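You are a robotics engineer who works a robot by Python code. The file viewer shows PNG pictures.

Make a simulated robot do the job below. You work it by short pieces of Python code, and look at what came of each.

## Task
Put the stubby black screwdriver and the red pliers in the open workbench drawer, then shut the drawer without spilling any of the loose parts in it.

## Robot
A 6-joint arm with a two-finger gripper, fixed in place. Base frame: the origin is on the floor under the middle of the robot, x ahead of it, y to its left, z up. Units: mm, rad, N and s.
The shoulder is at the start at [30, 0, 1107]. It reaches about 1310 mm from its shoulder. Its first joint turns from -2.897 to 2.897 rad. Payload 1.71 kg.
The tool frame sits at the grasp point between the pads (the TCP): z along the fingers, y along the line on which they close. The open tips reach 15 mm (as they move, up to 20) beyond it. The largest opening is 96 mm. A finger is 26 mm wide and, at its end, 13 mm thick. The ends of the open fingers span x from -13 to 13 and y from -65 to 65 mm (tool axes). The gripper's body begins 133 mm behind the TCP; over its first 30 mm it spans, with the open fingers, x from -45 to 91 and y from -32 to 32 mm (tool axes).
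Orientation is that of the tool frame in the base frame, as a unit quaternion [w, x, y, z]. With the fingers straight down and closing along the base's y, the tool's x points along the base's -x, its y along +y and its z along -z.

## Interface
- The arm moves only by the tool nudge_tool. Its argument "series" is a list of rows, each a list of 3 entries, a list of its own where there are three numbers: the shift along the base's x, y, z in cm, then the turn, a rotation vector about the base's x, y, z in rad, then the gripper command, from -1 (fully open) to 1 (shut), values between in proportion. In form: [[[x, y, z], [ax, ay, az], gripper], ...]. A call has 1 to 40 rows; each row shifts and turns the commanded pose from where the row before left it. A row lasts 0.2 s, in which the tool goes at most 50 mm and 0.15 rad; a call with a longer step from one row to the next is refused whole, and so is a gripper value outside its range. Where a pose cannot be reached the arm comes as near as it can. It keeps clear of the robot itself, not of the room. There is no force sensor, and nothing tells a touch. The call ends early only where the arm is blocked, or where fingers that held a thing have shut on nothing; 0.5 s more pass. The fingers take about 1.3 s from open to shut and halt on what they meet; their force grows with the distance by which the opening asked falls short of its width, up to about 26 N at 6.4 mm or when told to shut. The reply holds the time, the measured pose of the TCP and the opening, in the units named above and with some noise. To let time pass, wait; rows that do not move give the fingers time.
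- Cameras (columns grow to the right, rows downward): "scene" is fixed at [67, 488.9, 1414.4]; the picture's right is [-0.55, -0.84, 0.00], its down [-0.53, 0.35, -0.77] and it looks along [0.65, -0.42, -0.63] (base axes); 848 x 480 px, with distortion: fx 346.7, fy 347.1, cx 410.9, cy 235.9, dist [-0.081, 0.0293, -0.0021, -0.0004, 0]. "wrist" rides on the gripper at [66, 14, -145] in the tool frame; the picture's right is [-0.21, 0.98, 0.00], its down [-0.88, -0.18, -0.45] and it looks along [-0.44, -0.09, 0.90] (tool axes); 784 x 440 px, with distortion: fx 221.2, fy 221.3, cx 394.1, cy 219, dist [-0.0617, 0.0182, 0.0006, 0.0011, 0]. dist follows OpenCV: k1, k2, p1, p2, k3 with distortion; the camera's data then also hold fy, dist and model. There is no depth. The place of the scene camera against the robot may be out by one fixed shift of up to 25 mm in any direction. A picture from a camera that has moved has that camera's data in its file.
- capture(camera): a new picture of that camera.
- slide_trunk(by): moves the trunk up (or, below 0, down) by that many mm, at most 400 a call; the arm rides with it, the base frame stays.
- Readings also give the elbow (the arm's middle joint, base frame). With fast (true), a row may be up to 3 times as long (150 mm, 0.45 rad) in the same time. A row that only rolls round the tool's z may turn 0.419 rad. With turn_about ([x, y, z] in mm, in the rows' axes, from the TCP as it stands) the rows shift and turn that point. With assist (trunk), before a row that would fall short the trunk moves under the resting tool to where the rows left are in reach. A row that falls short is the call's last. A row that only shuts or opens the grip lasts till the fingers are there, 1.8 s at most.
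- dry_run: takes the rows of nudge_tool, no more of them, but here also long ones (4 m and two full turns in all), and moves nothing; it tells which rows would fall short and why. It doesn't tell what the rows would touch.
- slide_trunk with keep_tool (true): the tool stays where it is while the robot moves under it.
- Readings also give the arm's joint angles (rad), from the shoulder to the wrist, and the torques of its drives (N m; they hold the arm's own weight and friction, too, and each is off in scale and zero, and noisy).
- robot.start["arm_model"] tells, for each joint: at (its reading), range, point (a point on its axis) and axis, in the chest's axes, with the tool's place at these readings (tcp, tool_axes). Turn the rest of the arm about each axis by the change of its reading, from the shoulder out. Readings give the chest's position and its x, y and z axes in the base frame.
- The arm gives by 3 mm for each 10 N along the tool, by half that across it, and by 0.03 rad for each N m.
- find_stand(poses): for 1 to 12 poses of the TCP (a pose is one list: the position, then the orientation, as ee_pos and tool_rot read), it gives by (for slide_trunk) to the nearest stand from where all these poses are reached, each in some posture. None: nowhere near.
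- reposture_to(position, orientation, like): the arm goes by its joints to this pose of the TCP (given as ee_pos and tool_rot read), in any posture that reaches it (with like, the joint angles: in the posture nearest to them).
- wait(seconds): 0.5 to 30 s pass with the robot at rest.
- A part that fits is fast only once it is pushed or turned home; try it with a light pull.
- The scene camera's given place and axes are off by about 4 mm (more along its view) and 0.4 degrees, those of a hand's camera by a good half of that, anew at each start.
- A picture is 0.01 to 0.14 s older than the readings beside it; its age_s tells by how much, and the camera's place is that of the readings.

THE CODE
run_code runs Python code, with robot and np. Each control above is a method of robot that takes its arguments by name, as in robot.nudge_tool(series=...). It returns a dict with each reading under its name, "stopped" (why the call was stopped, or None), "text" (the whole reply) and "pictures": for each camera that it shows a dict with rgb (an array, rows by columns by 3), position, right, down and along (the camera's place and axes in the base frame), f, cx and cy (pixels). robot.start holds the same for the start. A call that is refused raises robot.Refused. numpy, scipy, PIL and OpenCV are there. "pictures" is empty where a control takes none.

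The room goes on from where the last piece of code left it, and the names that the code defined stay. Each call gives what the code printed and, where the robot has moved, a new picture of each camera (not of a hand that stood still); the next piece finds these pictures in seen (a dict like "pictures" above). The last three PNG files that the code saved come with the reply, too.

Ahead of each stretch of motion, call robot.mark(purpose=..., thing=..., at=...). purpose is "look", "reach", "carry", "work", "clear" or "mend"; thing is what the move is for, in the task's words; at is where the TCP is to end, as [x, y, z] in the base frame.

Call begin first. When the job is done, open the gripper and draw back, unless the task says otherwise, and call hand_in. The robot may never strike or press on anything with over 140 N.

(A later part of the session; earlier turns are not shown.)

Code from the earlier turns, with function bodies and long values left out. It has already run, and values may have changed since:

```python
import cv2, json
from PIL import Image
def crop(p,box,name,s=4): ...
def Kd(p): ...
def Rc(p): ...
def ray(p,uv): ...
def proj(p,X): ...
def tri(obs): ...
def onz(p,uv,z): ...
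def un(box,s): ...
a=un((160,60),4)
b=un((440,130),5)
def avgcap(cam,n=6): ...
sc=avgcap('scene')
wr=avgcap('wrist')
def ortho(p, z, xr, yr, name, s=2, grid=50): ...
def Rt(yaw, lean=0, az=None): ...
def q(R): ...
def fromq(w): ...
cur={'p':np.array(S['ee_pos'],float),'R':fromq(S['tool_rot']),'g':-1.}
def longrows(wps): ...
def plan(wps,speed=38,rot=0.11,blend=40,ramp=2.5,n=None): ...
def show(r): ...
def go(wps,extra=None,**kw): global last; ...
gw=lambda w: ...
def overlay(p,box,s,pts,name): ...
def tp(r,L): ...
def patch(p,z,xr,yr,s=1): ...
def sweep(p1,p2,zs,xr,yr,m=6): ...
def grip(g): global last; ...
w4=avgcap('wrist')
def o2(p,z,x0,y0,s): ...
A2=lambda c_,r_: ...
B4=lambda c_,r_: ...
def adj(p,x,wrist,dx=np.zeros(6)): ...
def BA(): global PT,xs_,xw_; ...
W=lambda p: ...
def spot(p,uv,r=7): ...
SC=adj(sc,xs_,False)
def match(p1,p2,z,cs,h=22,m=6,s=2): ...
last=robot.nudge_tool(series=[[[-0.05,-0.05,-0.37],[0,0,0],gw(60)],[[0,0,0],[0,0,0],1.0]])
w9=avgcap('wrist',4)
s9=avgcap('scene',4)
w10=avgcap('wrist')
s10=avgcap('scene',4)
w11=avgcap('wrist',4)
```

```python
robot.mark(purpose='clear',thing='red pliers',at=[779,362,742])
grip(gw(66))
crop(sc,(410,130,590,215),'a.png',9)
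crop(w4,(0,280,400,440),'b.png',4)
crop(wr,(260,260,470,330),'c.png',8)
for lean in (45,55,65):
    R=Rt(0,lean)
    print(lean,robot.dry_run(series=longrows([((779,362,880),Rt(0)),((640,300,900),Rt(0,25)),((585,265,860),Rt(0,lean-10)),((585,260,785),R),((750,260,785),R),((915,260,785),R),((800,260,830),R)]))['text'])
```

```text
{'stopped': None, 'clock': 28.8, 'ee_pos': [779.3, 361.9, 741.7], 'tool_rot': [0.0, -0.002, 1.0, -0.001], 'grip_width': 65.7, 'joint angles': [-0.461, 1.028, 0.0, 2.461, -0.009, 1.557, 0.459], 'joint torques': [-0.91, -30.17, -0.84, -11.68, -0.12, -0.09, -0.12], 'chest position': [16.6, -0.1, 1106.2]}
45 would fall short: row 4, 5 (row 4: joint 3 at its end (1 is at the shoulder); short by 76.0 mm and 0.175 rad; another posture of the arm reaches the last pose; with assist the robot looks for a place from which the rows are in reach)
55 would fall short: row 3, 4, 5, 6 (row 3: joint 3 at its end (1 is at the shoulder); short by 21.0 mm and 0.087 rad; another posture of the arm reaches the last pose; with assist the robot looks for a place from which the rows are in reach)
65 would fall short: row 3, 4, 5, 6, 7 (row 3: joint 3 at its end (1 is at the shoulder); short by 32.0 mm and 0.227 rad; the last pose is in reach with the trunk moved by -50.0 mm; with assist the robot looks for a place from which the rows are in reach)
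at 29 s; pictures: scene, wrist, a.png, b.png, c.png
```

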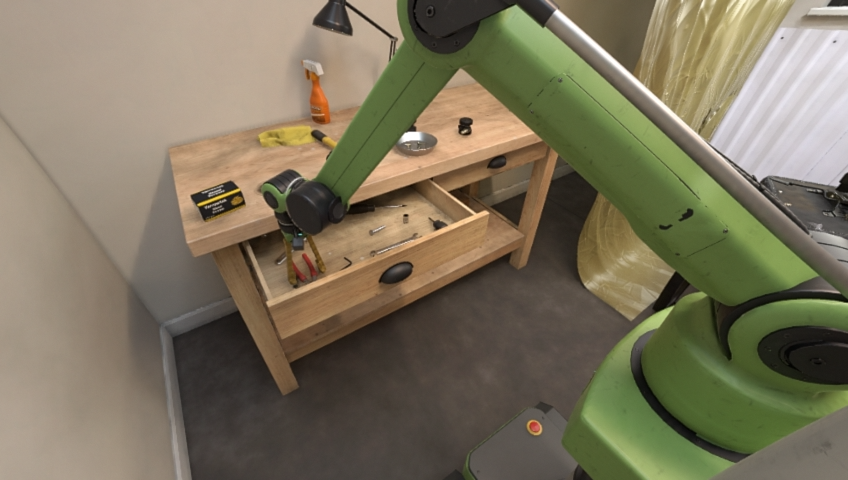

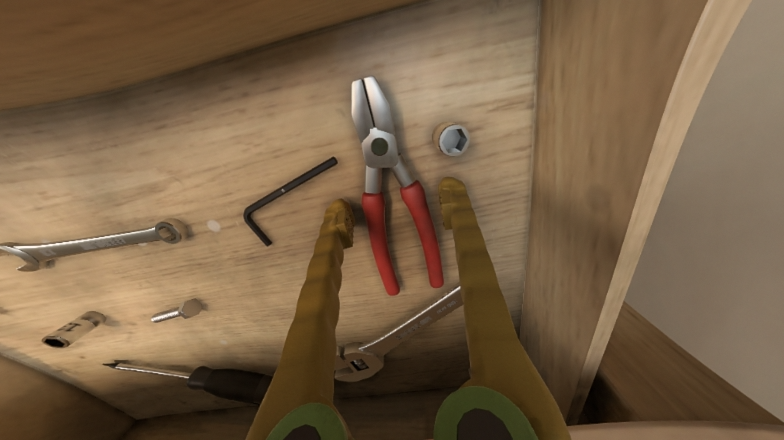

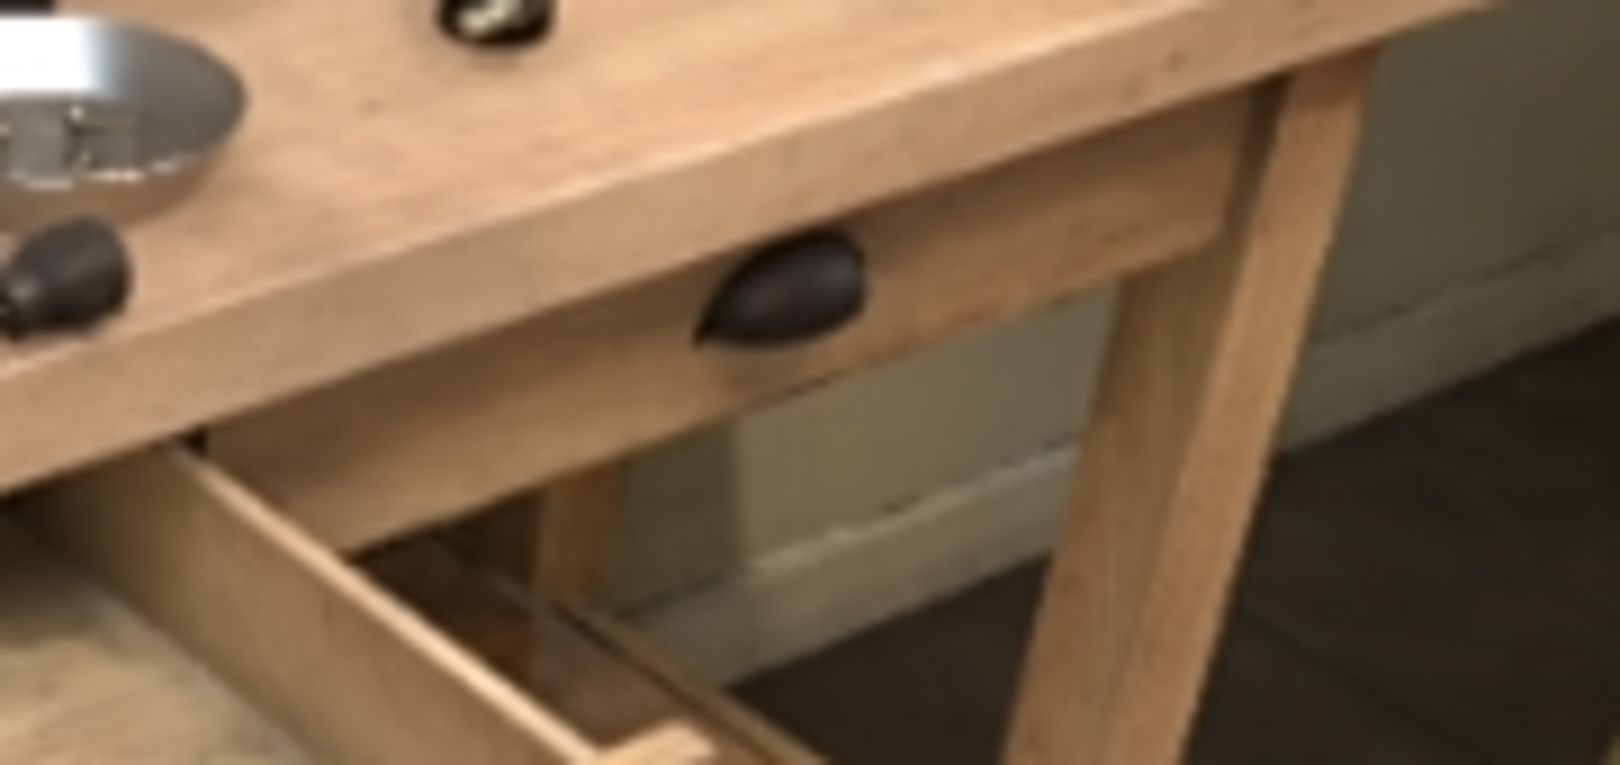

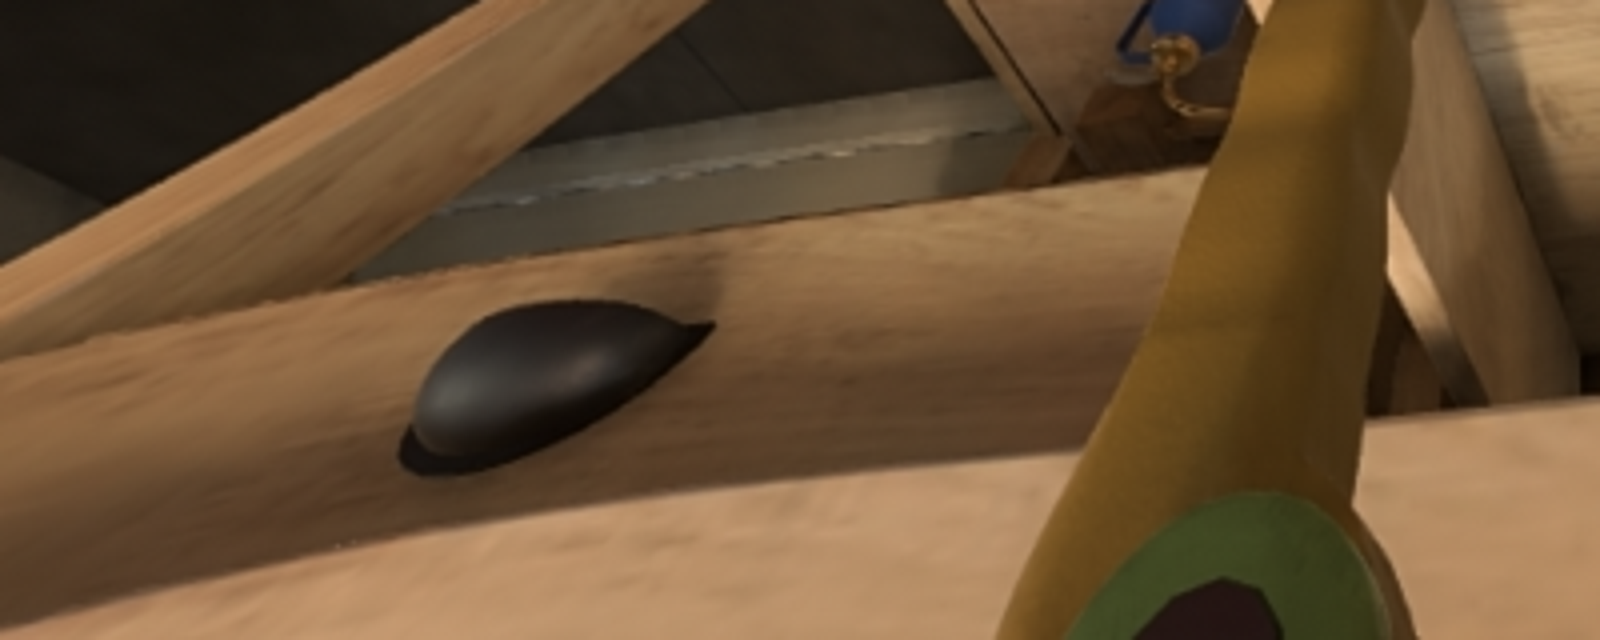

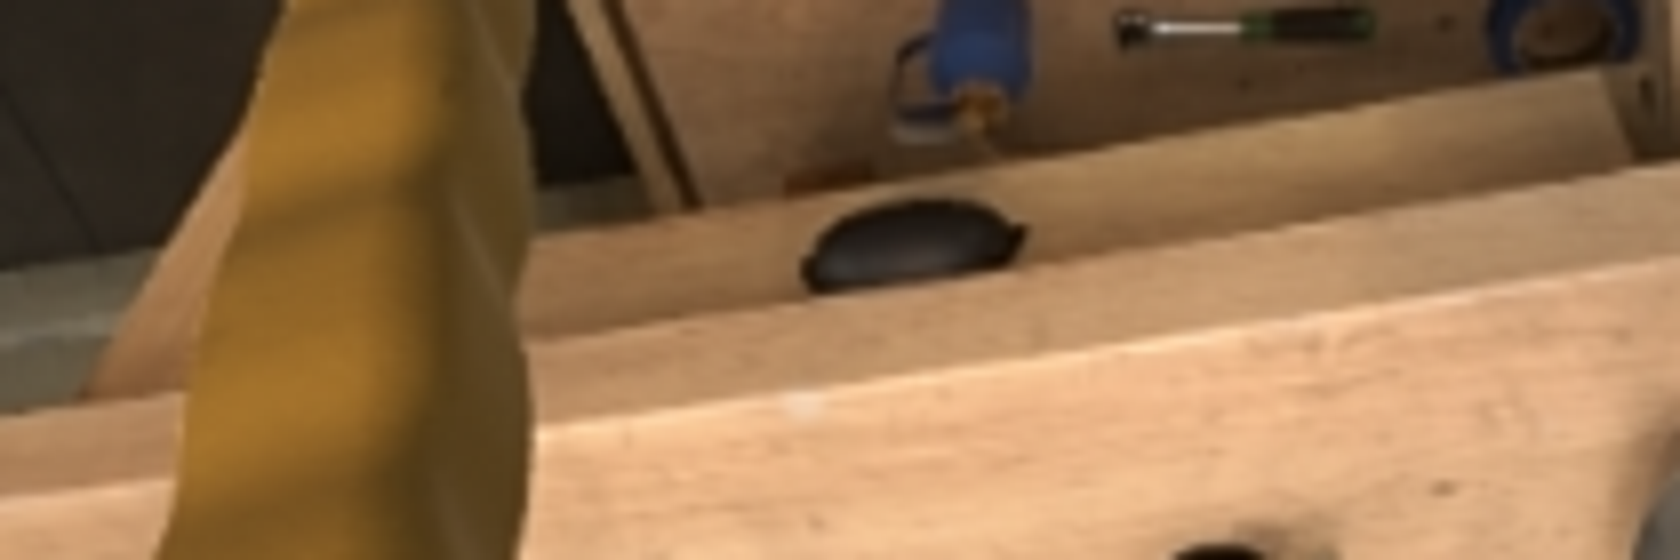

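```python
i_=un((410,130),9); j_=un((0,280),4); k_=un((260,260),8)
print('handle corner',tri([(SC,i_(694,345)),(W(w4),j_(717,323)),(W(wr),k_(1028,226))]),tri([(W(w4),j_(717,323)),(W(wr),k_(1028,226))]))
def onx(p,uv,x):
    o,v=ray(p,uv); return (o+v*(x-o[0])/v[0]).round(1)
print('open handle corner',onx(SC,a(878,890),634),onx(W(wr),b(587,227),634))
print('open bottom',onx(SC,a(492,1117),635.5),onx(SC,a(1290,740),635.5),onx(W(wr),b(1200,88),635.5))
for z in (712,716):
    print(z,onz(SC,i_(350,555),z),onz(SC,i_(1210,240),z),onz(W(w4),j_(1200,167),z),onz(W(w4),j_(600,246),z),onz(W(wr),k_(1595,66),z))
print('underside',onx(SC,a(137,788),881))
def tip(P,R,L=16): return np.array(P,float)-R.apply([0,0,L])
for y in (260,300):
  for lean in (20,25,30):
    R=Rt(0,lean);R2=Rt(0,52)
    print(y,lean,robot.dry_run(series=longrows([((779,362,880),Rt(0)),((610,y+20,890),Rt(0,lean)),(tip((595,y,768),R),R),(tip((630,y,768),R),R),(tip((860,y,768),R2),R2),(tip((915,y,768),R2),R2),(tip((820,y,830),Rt(0,45)),Rt(0,45))]))['text'])
```

```text
handle corner (array([ 934.2, -420.9,  754.6]), [0.2, 0.1, 0.3]) (array([ 934.3, -420.9,  754.6]), [0.2, 0.2])
open handle corner [634.  223.2 757.8] [634.  121.1 764.2]
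open bottom [635.5 482.7 713.6] [ 635.5 -133.2  713.5] [635.5 470.8 735.1]
712 [ 932.5 -234.8  712. ] [ 932.6 -774.   712. ] [ 934.7 -244.5  712. ] [ 933.8 -521.3  712. ] [ 936.6 -160.8  712. ]
716 [ 927.6 -230.6  716. ] [ 927.7 -766.7  716. ] [ 930.2 -240.9  716. ] [ 929.3 -512.9  716. ] [ 933.2 -161.6  716. ]
underside [881.  598.1 839.7]
260 20 would fall short: row 3 (row 3: joint 3 at its end (1 is at the shoulder); short by 7.0 mm and 0.0 rad; another posture of the arm reaches the last pose; with assist the robot looks for a place from which the rows are in reach)
260 25 would fall short: row 3, 4 (row 3: joint 3 at its end (1 is at the shoulder); short by 28.0 mm and 0.0 rad; another posture of the arm reaches the last pose; with assist the robot looks for a place from which the rows are in reach)
260 30 would fall short: row 3, 4, 5 (row 3: joint 3 at its end (1 is at the shoulder); short by 50.0 mm and 0.0 rad; another posture of the arm reaches the last pose; with assist the robot looks for a place from which the rows are in reach)
300 20 every row is in reach
300 25 would fall short: row 3 (row 3: joint 3 at its end (1 is at the shoulder); short by 12.0 mm and 0.0 rad; another posture of the arm reaches the last pose; with assist the robot looks for a place from which the rows are in reach)
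300 30 would fall short: row 3, 4 (row 3: joint 3 at its end (1 is at the shoulder); short by 33.0 mm and 0.0 rad; another posture of the arm reaches the last pose; with assist the robot looks for a place from which the rows are in reach)
at 29 s; pictures: scene, wrist
```

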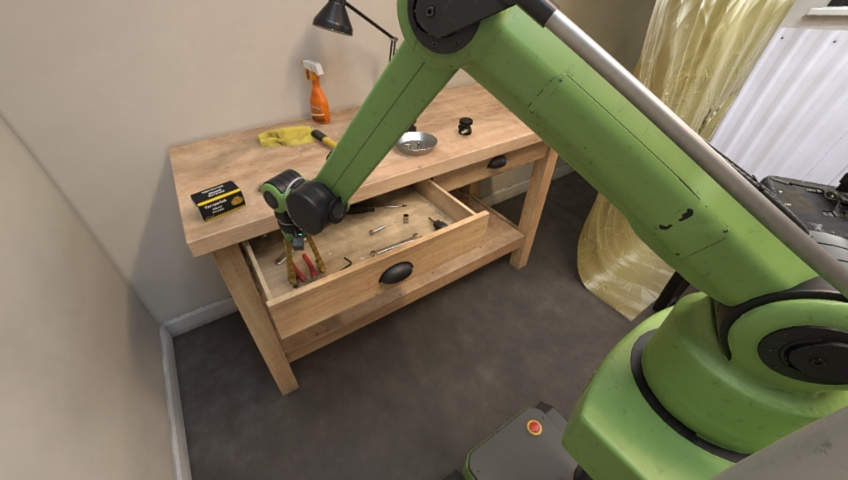

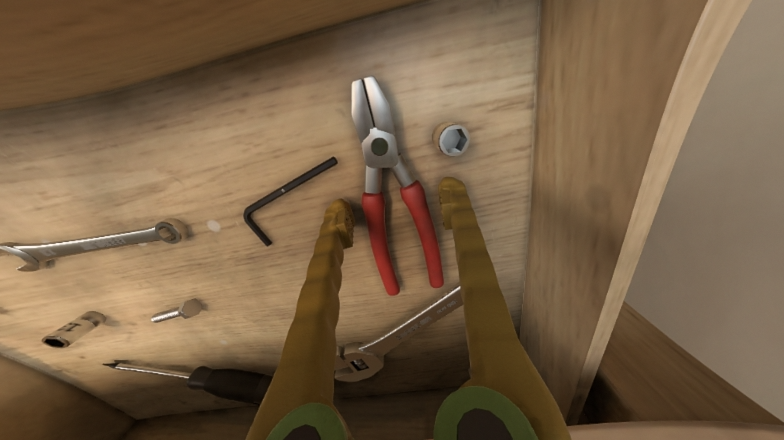

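```python
robot.mark(purpose='reach',thing='workbench drawer',at=[598,300,781])
go([((779,362,800),Rt(0),gw(66),32),((772,360,882),Rt(0,2),gw(60),36),((594,305,888),Rt(0,20),1.,36),((598,300,780),Rt(0,20),1.,30)],ramp=2.5)
w12=avgcap('wrist',4); s12=avgcap('scene',4); r12=last
crop(s12,(220,150,520,350),'a.png',5)
```

```text
16 rows
{'stopped': None, 'clock': 32.5, 'ee_pos': [595.7, 300.6, 782.7], 'tool_rot': [0.173, -0.002, 0.985, 0.001], 'grip_width': 0.2, 'joint angles': [-0.572, 0.744, 0.0, 2.89, -0.201, 1.264, 0.6], 'joint torques': [-0.78, -21.81, -1.11, -6.32, -0.57, -0.47, -0.07], 'chest position': [17.6, -0.4, 1105.5]}
at 32 s; pictures: scene, wrist, a.png
```

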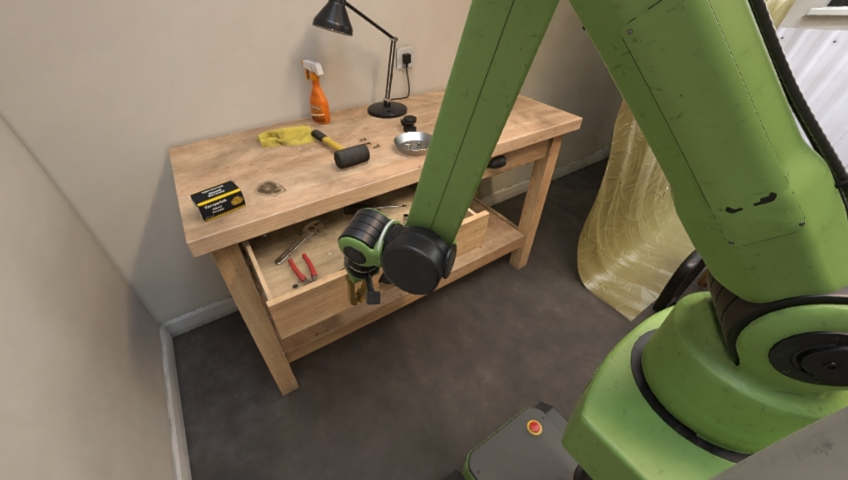

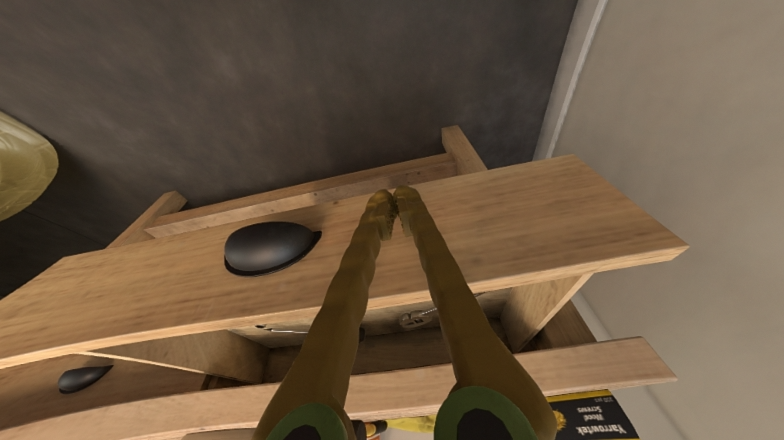

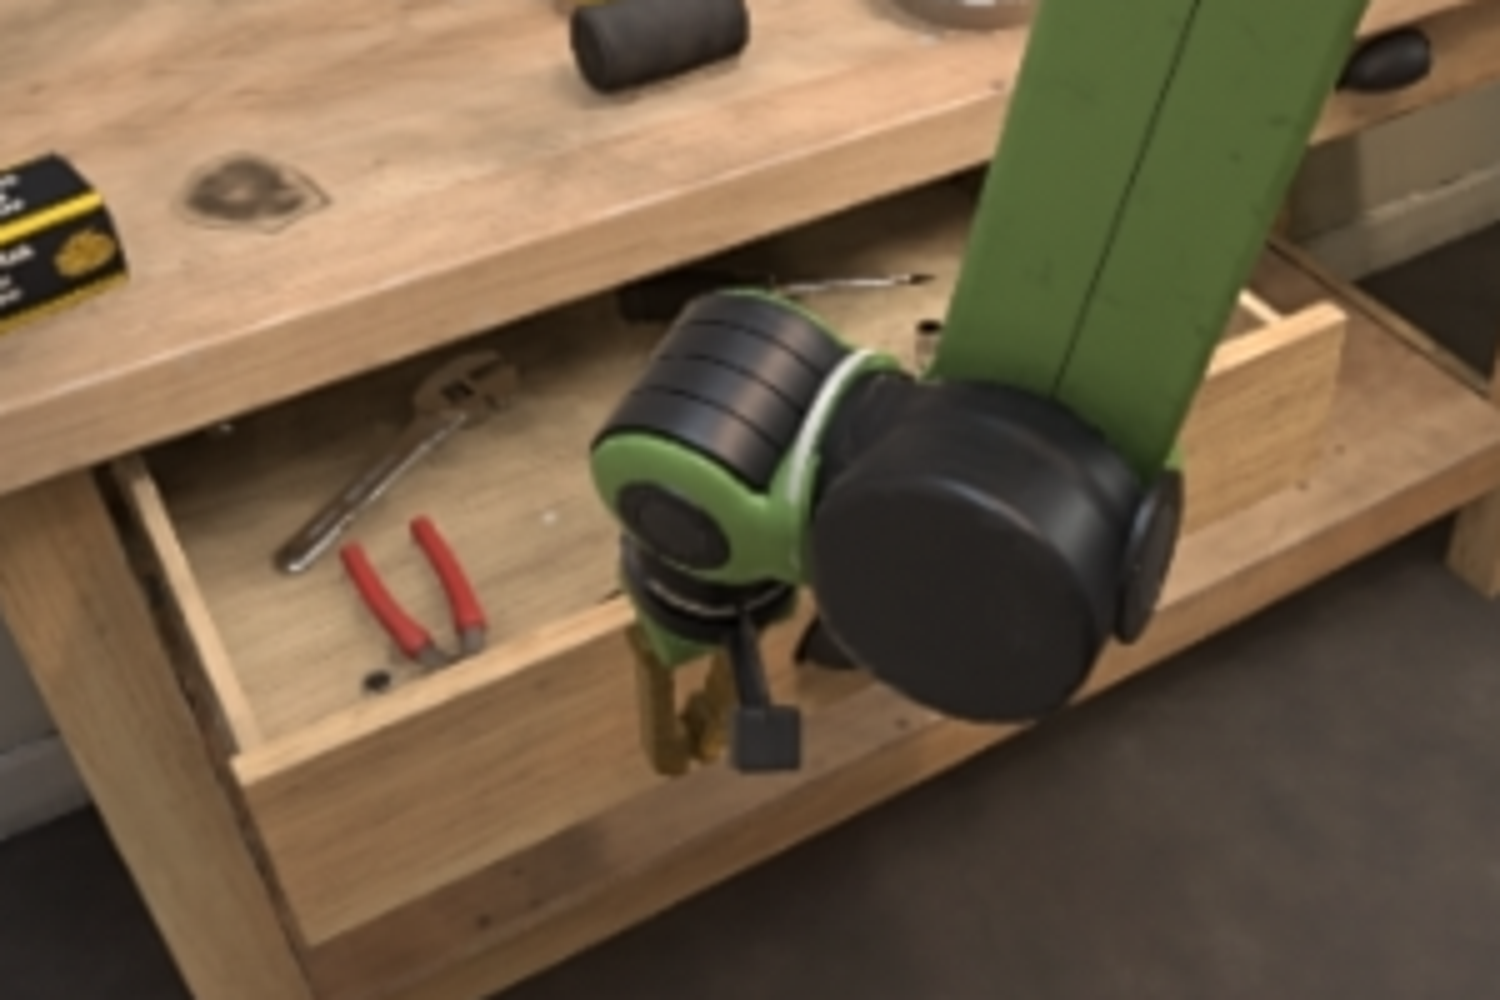

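```python
robot.mark(purpose='work',thing='workbench drawer',at=[913,300,772])
go([((628,300,779.5),Rt(0,21),1.,7),((840,300,770),Rt(0,52),1.,14),((892,300,769),Rt(0,55),1.,12)],ramp=3)
w13=avgcap('wrist'); s13=avgcap('scene'); r13=last
crop(s13,(180,120,560,330),'a.png',4)
crop(w13,(0,60,784,440),'b.png',2)
```

```text
27 rows
{'stopped': None, 'clock': 38.1, 'ee_pos': [887.1, 300.4, 771.5], 'tool_rot': [0.46, 0.0, 0.888, 0.0], 'grip_width': 0.2, 'joint angles': [-0.44, 1.049, 0.0, 2.761, -0.559, 0.726, 0.696], 'joint torques': [4.99, -27.64, -0.7, -13.17, -2.29, -3.29, -0.06], 'chest position': [17.5, -0.3, 1105.5]}
at 38 s; pictures: scene, wrist, a.png, b.png
```

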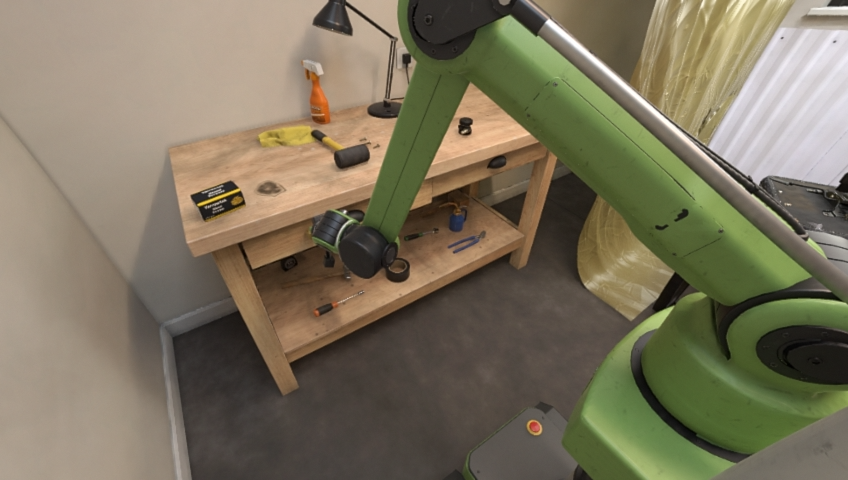

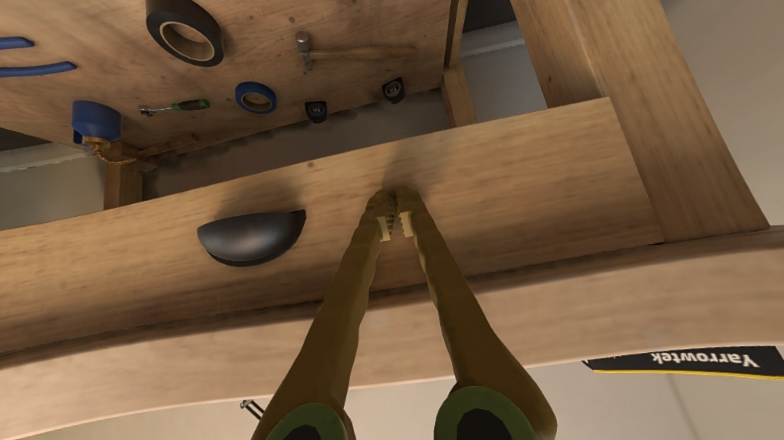

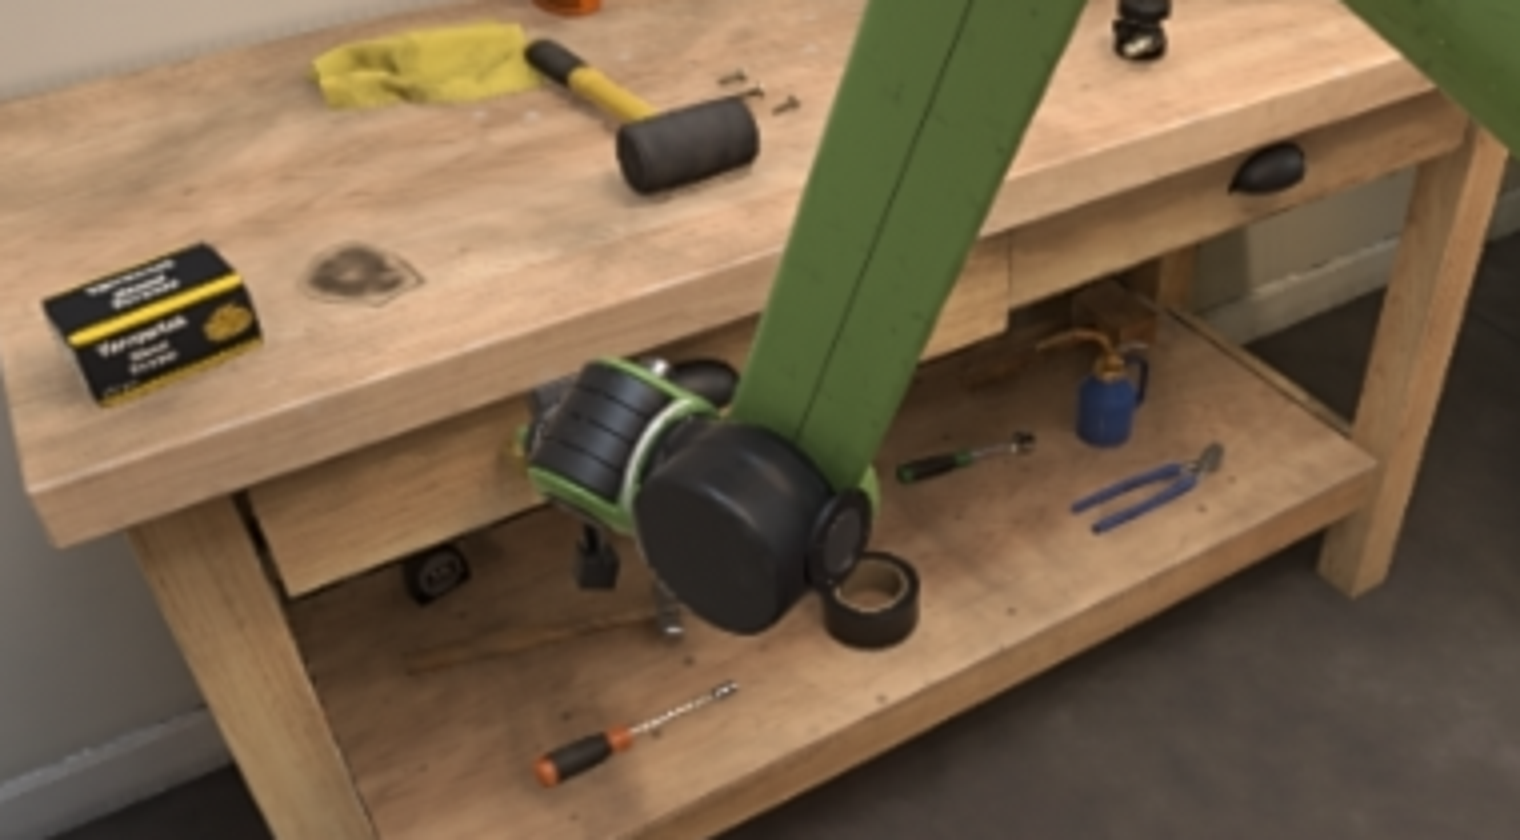

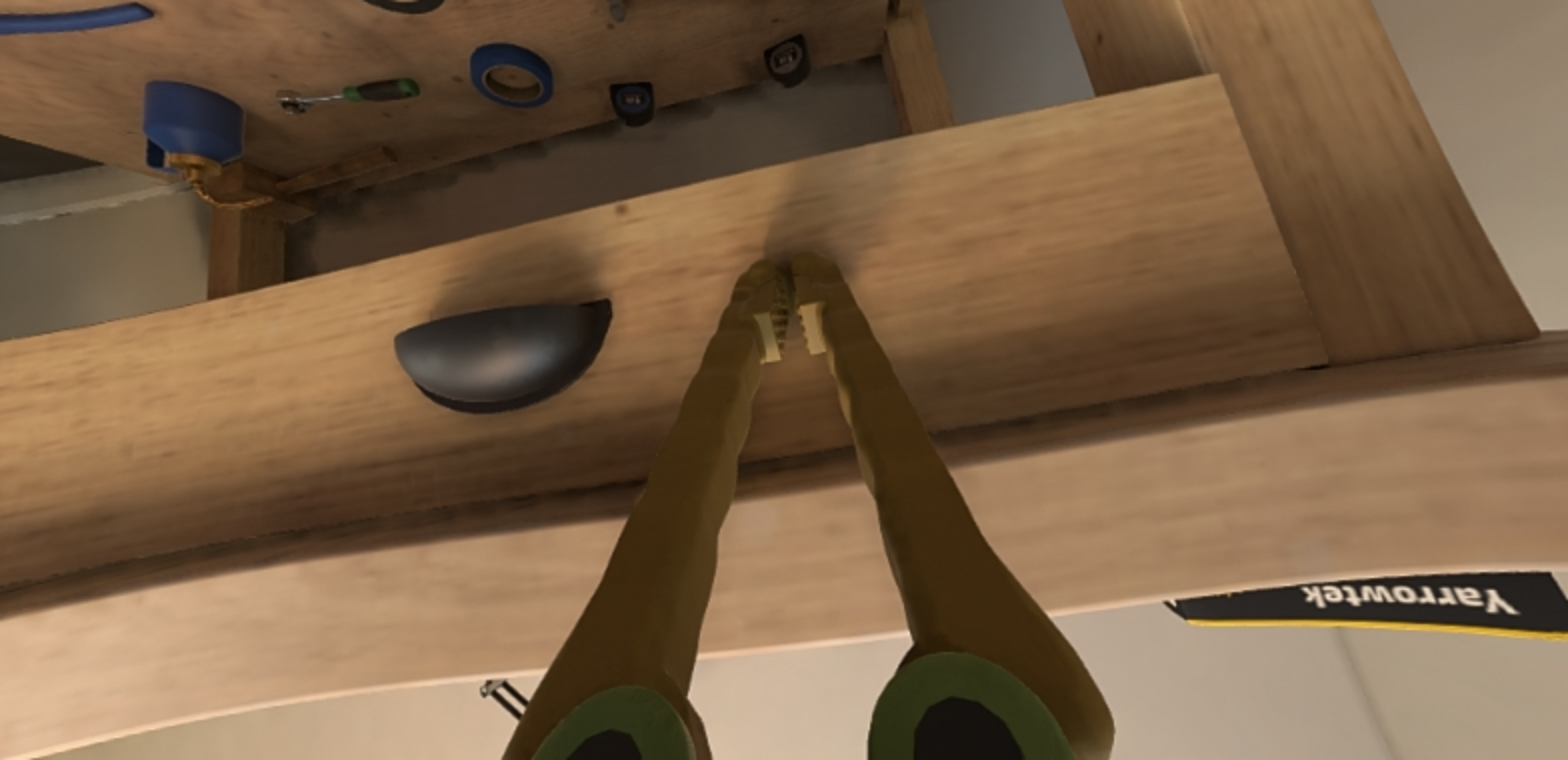

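```python
m_=un((180,120),4); n_=un((0,60),2)
print([onz(SC,m_(*u),712) for u in [(291,597),(1005,328),(1010,310),(1400,168)]])
print(onz(W(w13),n_(1219,73),712),tri([(SC,m_(291,597)),(W(w13),n_(1219,73))]))
ortho(adj(s13,xs_,False),712,(860,1000),(-400,520),'a.png',2,20)
```

```text
[array([911.5, 484.7, 712. ]), array([ 911.8, -139.3,  712. ]), array([ 933. , -160.2,  712. ]), array([ 931.6, -678.3,  712. ])]
[905.3 486.3 712. ] (array([906. , 485.2, 713.9]), [2.1, 2.1])
at 38 s; pictures: a.png
```

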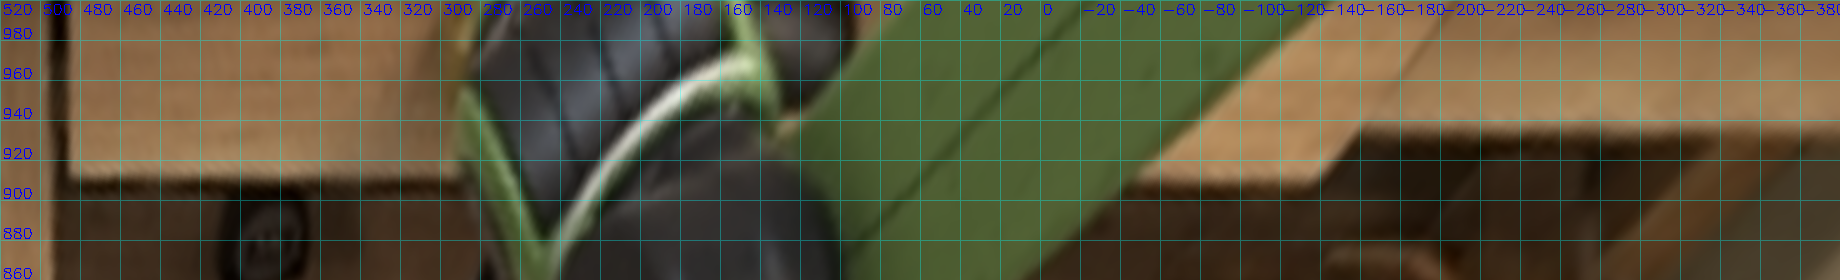

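```python
robot.mark(purpose='work',thing='workbench drawer',at=[911,300,771])
go([((918.5,300,769),Rt(0,55),1.,5.5)],ramp=2)
w14=avgcap('wrist'); s14=avgcap('scene'); r14=last
ortho(adj(s14,xs_,False),712,(860,1000),(-400,520),'a.png',2,20)
crop(s14,(380,150,500,230),'b.png',10)
```

```text
7 rows
{'stopped': None, 'clock': 39.7, 'ee_pos': [913.1, 299.8, 771.9], 'tool_rot': [0.462, 0.0, 0.887, -0.001], 'grip_width': 0.2, 'joint angles': [-0.428, 1.068, 0.0, 2.719, -0.552, 0.716, 0.682], 'joint torques': [2.83, -27.0, -0.68, -13.56, -1.15, -2.79, -0.07], 'chest position': [17.3, -0.5, 1105.5]}
at 40 s; pictures: scene, wrist, a.png, b.png
```

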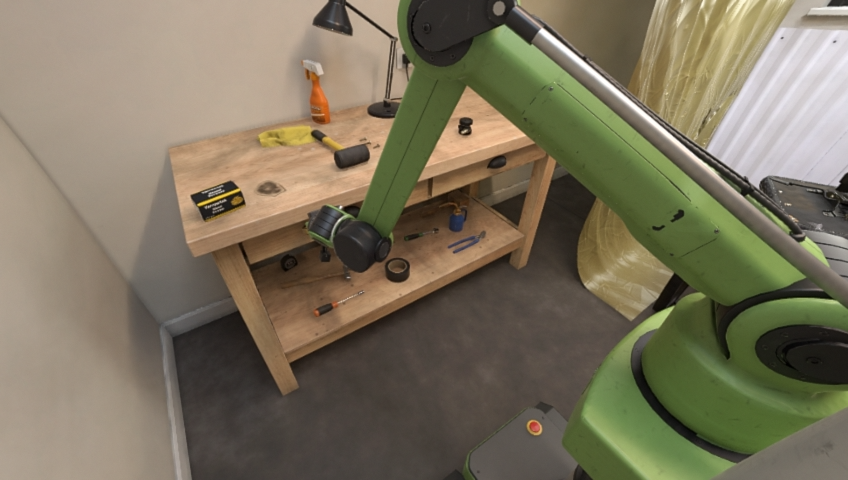

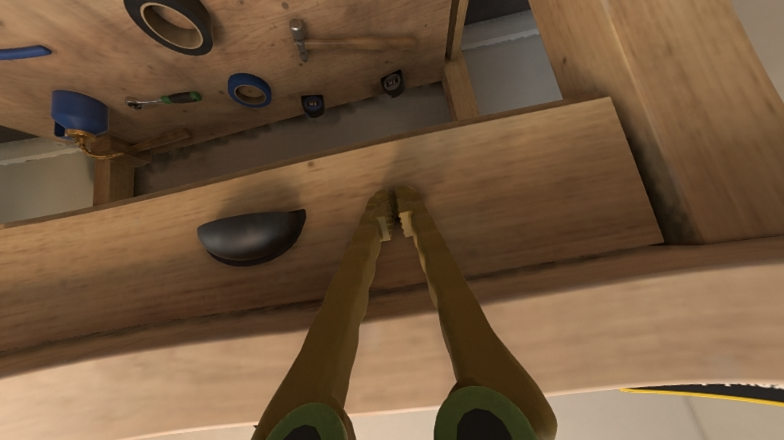

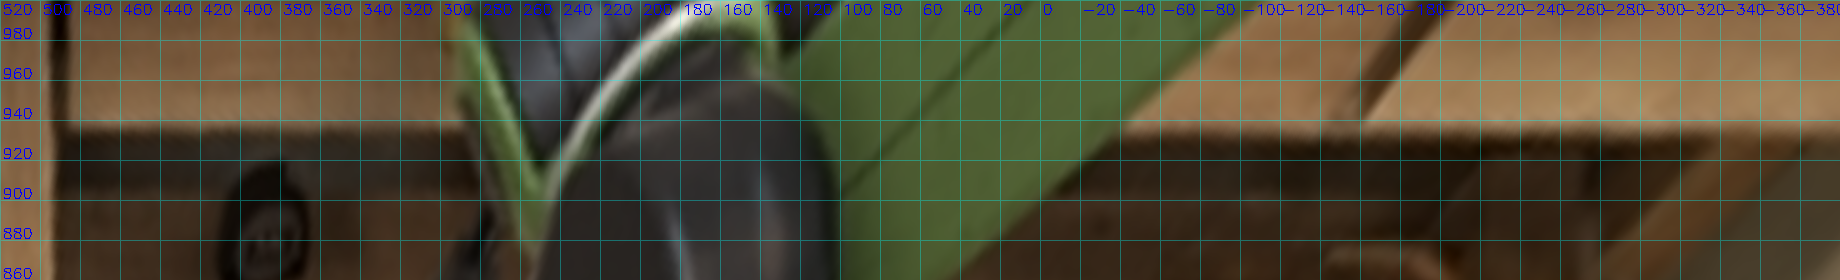

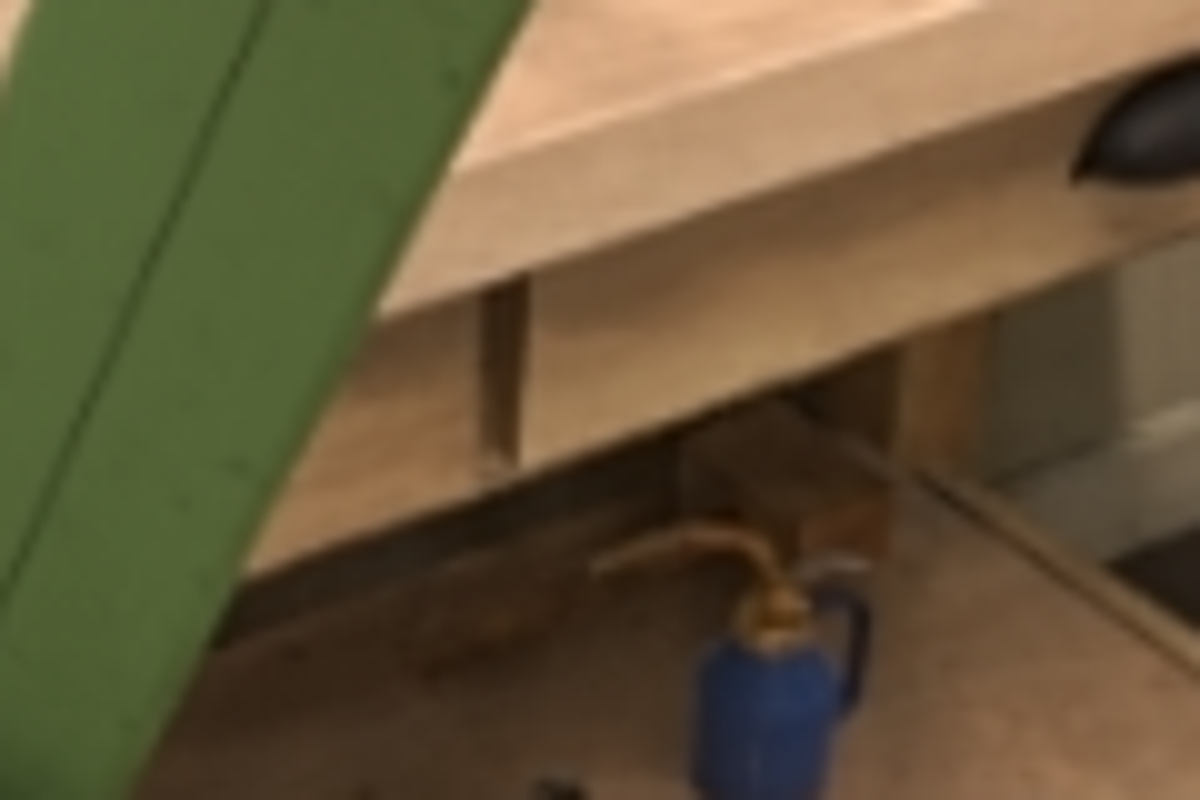

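```python
crop(w12,(210,205,340,290),'a.png',8)
crop(w14,(0,70,700,280),'b.png',3)
crop(w14,(520,70,720,260),'c.png',6)
H0,res=tri([(SC,a(878,890)),(W(w12),(321.5,231))]); print('open handle corner',H0,res)
print('neighbour from w12',tri([(SC,i_(694,345)),(W(w12),(112.5,366))]))
print('scene only z=754.6',onz(SC,a(878,890),754.6),onz(SC,i_(694,345),754.6))
print('w12',onz(W(w12),(321.5,231),754.6),'w14',onz(W(w14),(305,209.5),754.6),'w13',onz(W(w13),(305,209.5),754.6))
print('corner bottom',tri([(SC,a(492,1117)),(W(w12),(574,154))]),onz(W(w12),(574,154),712),onz(W(w14),(610,97),712))
```

```text
open handle corner [648.4 216.1 740.6] [0.1, 0.1]
neighbour from w12 (array([ 931.2, -416.9,  757.7]), [0.9, 0.9])
scene only z=754.6 [636.7 221.8 754.6] [ 934.  -421.   754.6]
w12 [634.1 224.8 754.6] w14 [927.2 226.7 754.6] w13 [906.3 223.9 754.6]
corner bottom (array([631.7, 482.7, 717.6]), [0.5, 0.5]) [635.5 487.7 712. ] [929.5 485.4 712. ]
at 40 s; pictures: a.png, c.png
```

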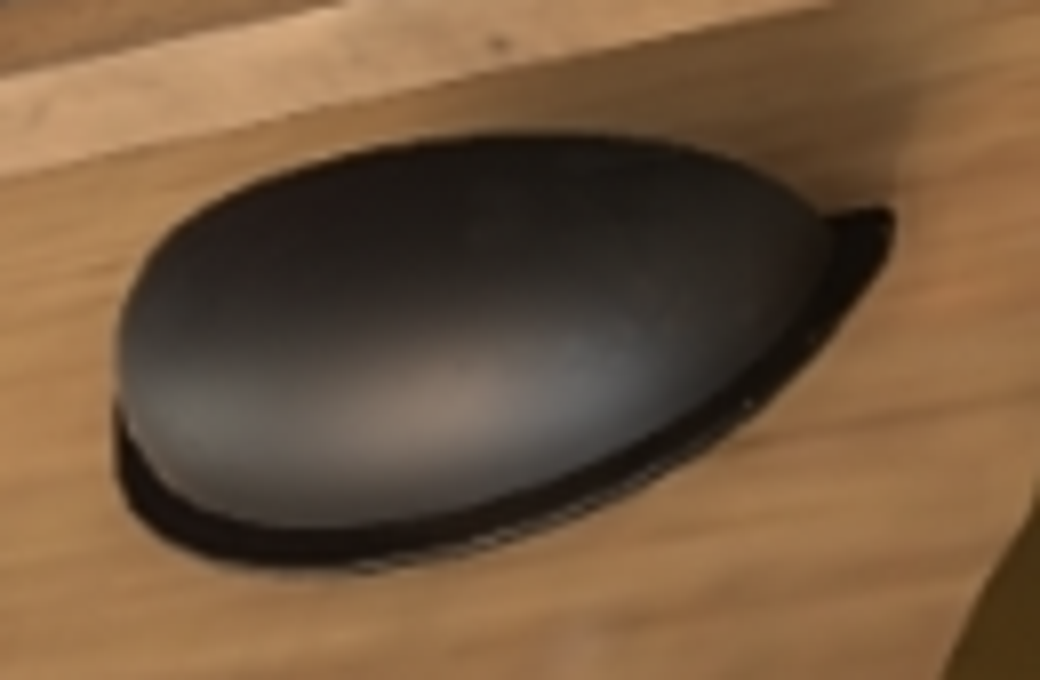

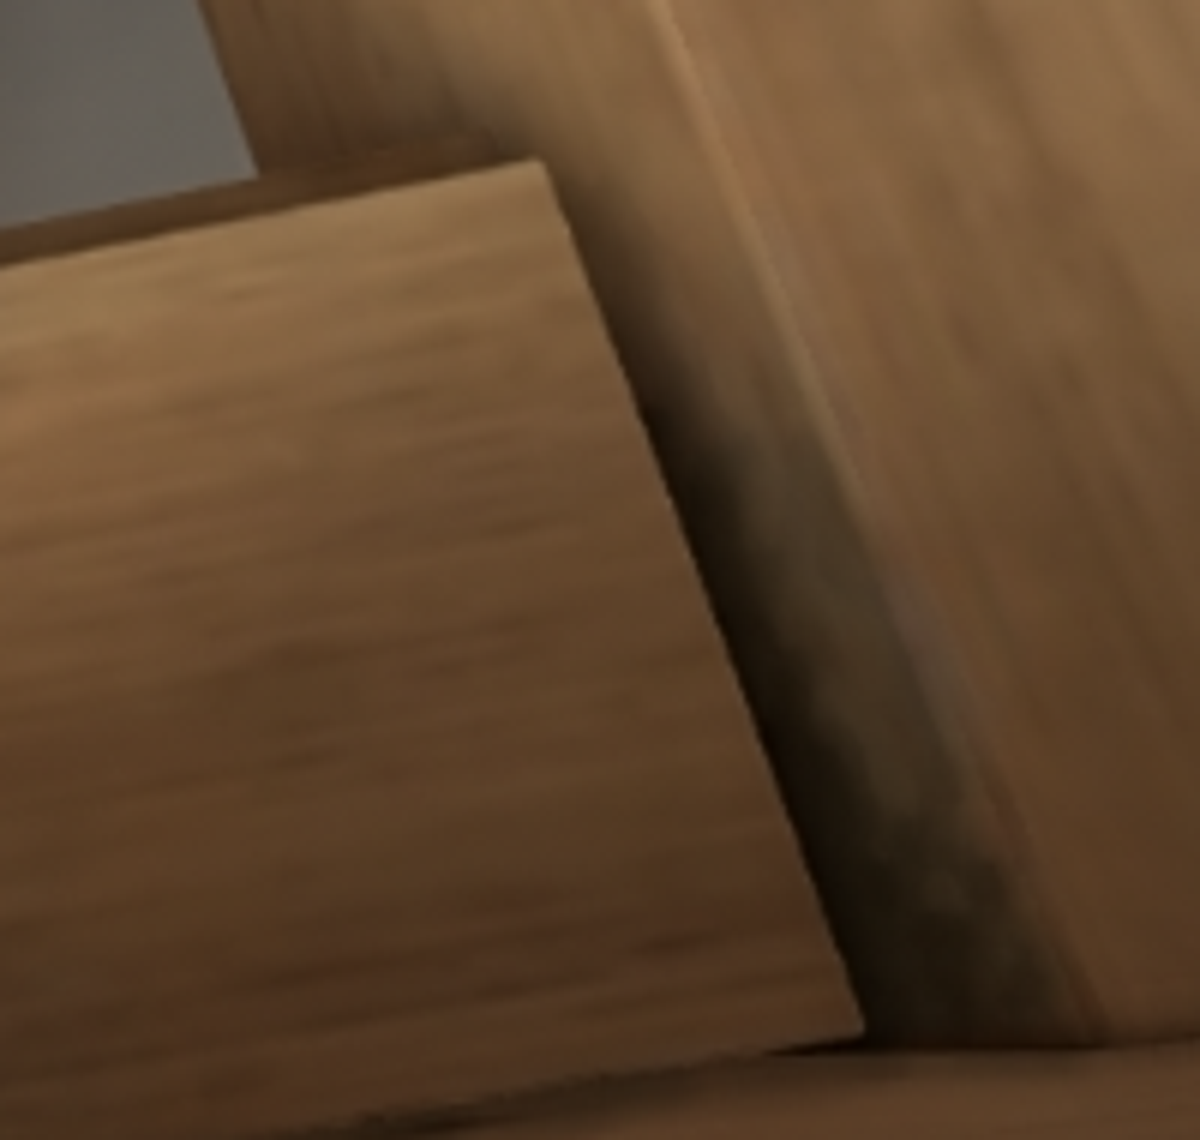

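```python
robot.mark(purpose='work',thing='workbench drawer',at=[916,300,772])
go([((924.5,300,769),Rt(0,55),1.,3)],ramp=1)
w15=avgcap('wrist'); s15=avgcap('scene'); r15=last
def edge(p,y0,y1):
    p=adj(p,xs_,False); xs=np.arange(890,965,.5); g=cv2.cvtColor(p['rgb'],cv2.COLOR_RGB2GRAY).astype('f4')
    X,Y=np.meshgrid(xs,np.arange(y0,y1,2.),indexing='ij'); uv=proj(p,np.stack([X,Y,X*0+712],-1).reshape(-1,3)).reshape(*X.shape,2).astype('f4')
    pr=cv2.remap(g,uv[...,0],uv[...,1],cv2.INTER_CUBIC).mean(1); return xs[np.argmax(np.gradient(pr))]
for p in (s13,s14,s15): print(edge(p,420,480),edge(p,-130,-70),edge(p,-300,-180))
Image.fromarray(np.hstack([cv2.resize(p['rgb'][70:260,520:730],None,fx=4,fy=4,interpolation=cv2.INTER_CUBIC) for p in (w14,w15)])).save('a.png')
```

```text
3 rows
{'stopped': None, 'clock': 40.6, 'ee_pos': [913.6, 300.9, 771.1], 'tool_rot': [0.46, 0.0, 0.888, -0.001], 'grip_width': 0.2, 'joint angles': [-0.426, 1.068, 0.0, 2.712, -0.545, 0.719, 0.675], 'joint torques': [9.43, -25.67, -0.77, -21.41, -3.47, -6.97, -0.02], 'chest position': [15.8, 0.7, 1105.7]}
911.5 909.5 934.0
936.5 934.0 934.0
936.5 934.5 934.0
at 41 s; pictures: scene, wrist, a.png
```

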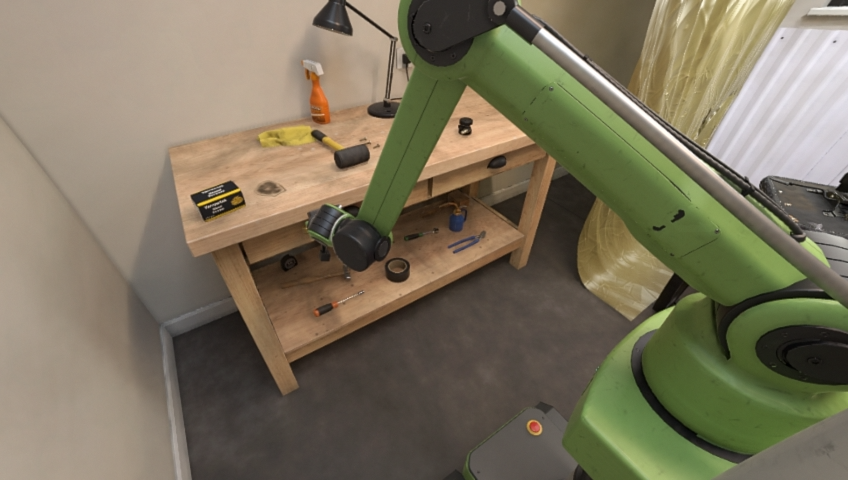

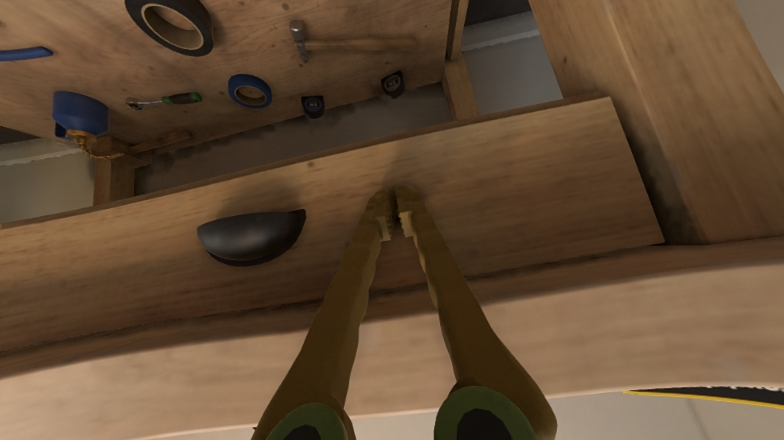

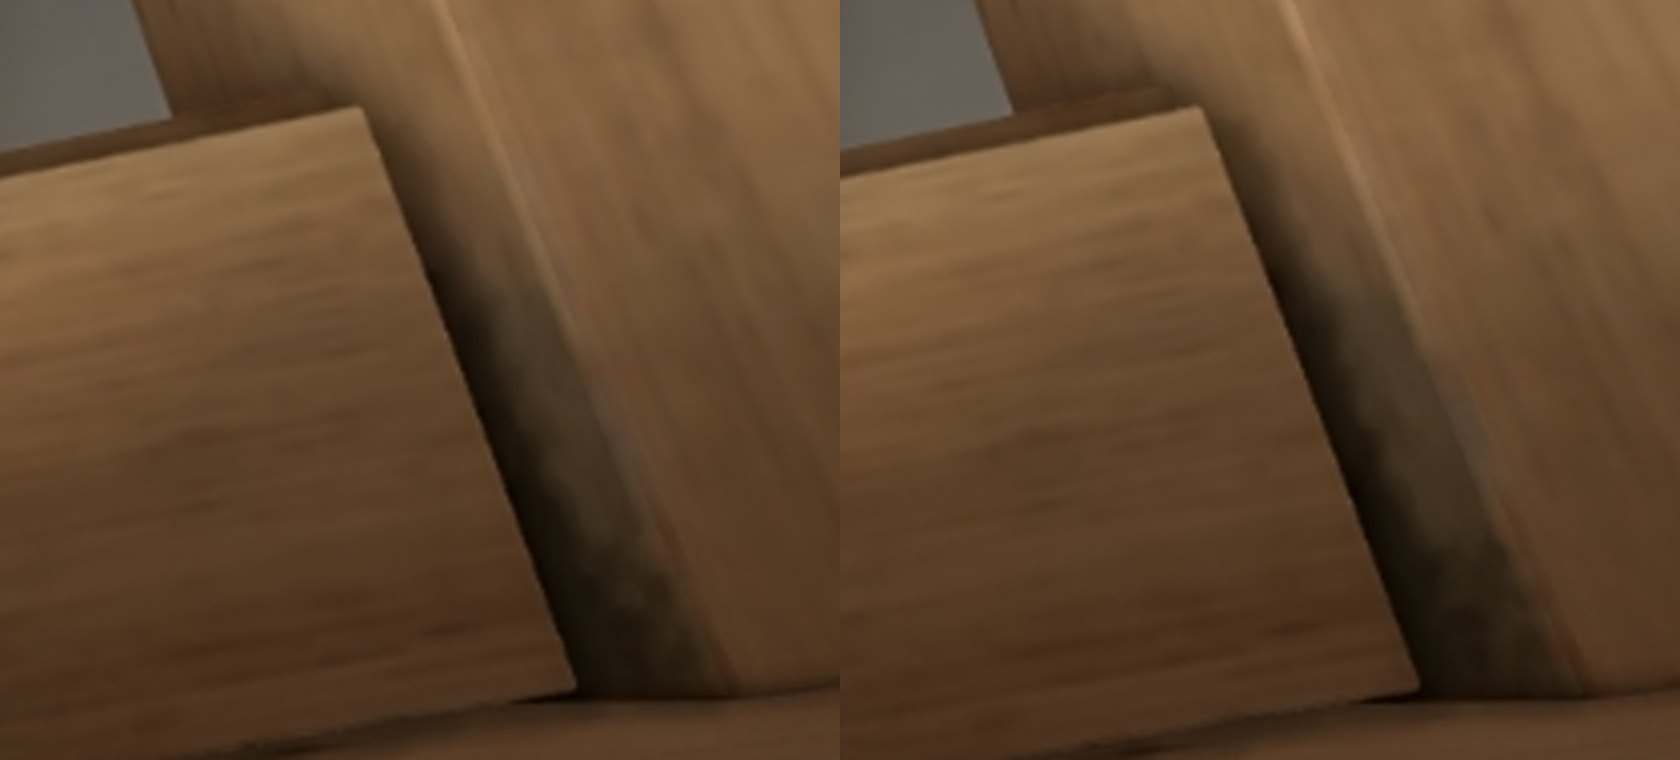

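```python
robot.mark(purpose='clear',thing='workbench drawer',at=[700,300,920])
go([((840,300,782),Rt(0,51),1.,24),((700,300,920),Rt(0,25),-1.,30)],ramp=2.5)
w16=avgcap('wrist'); s16=avgcap('scene')
print(edge(s16,420,480),edge(s16,-130,-70),edge(s16,-300,-180))
crop(s16,(160,0,600,400),'a.png',3)
```

```text
13 rows
{'stopped': None, 'clock': 43.6, 'ee_pos': [697.9, 301.0, 922.2], 'tool_rot': [0.219, 0.0, 0.976, -0.001], 'grip_width': 95.6, 'joint angles': [-0.506, 0.534, 0.0, 2.529, -0.236, 1.175, 0.555], 'joint torques': [-0.48, -20.68, -0.89, -11.86, -0.63, -0.86, -0.04], 'chest position': [17.4, 0.7, 1105.8]}
936.5 934.0 934.0
at 44 s; pictures: scene, wrist, a.png
```

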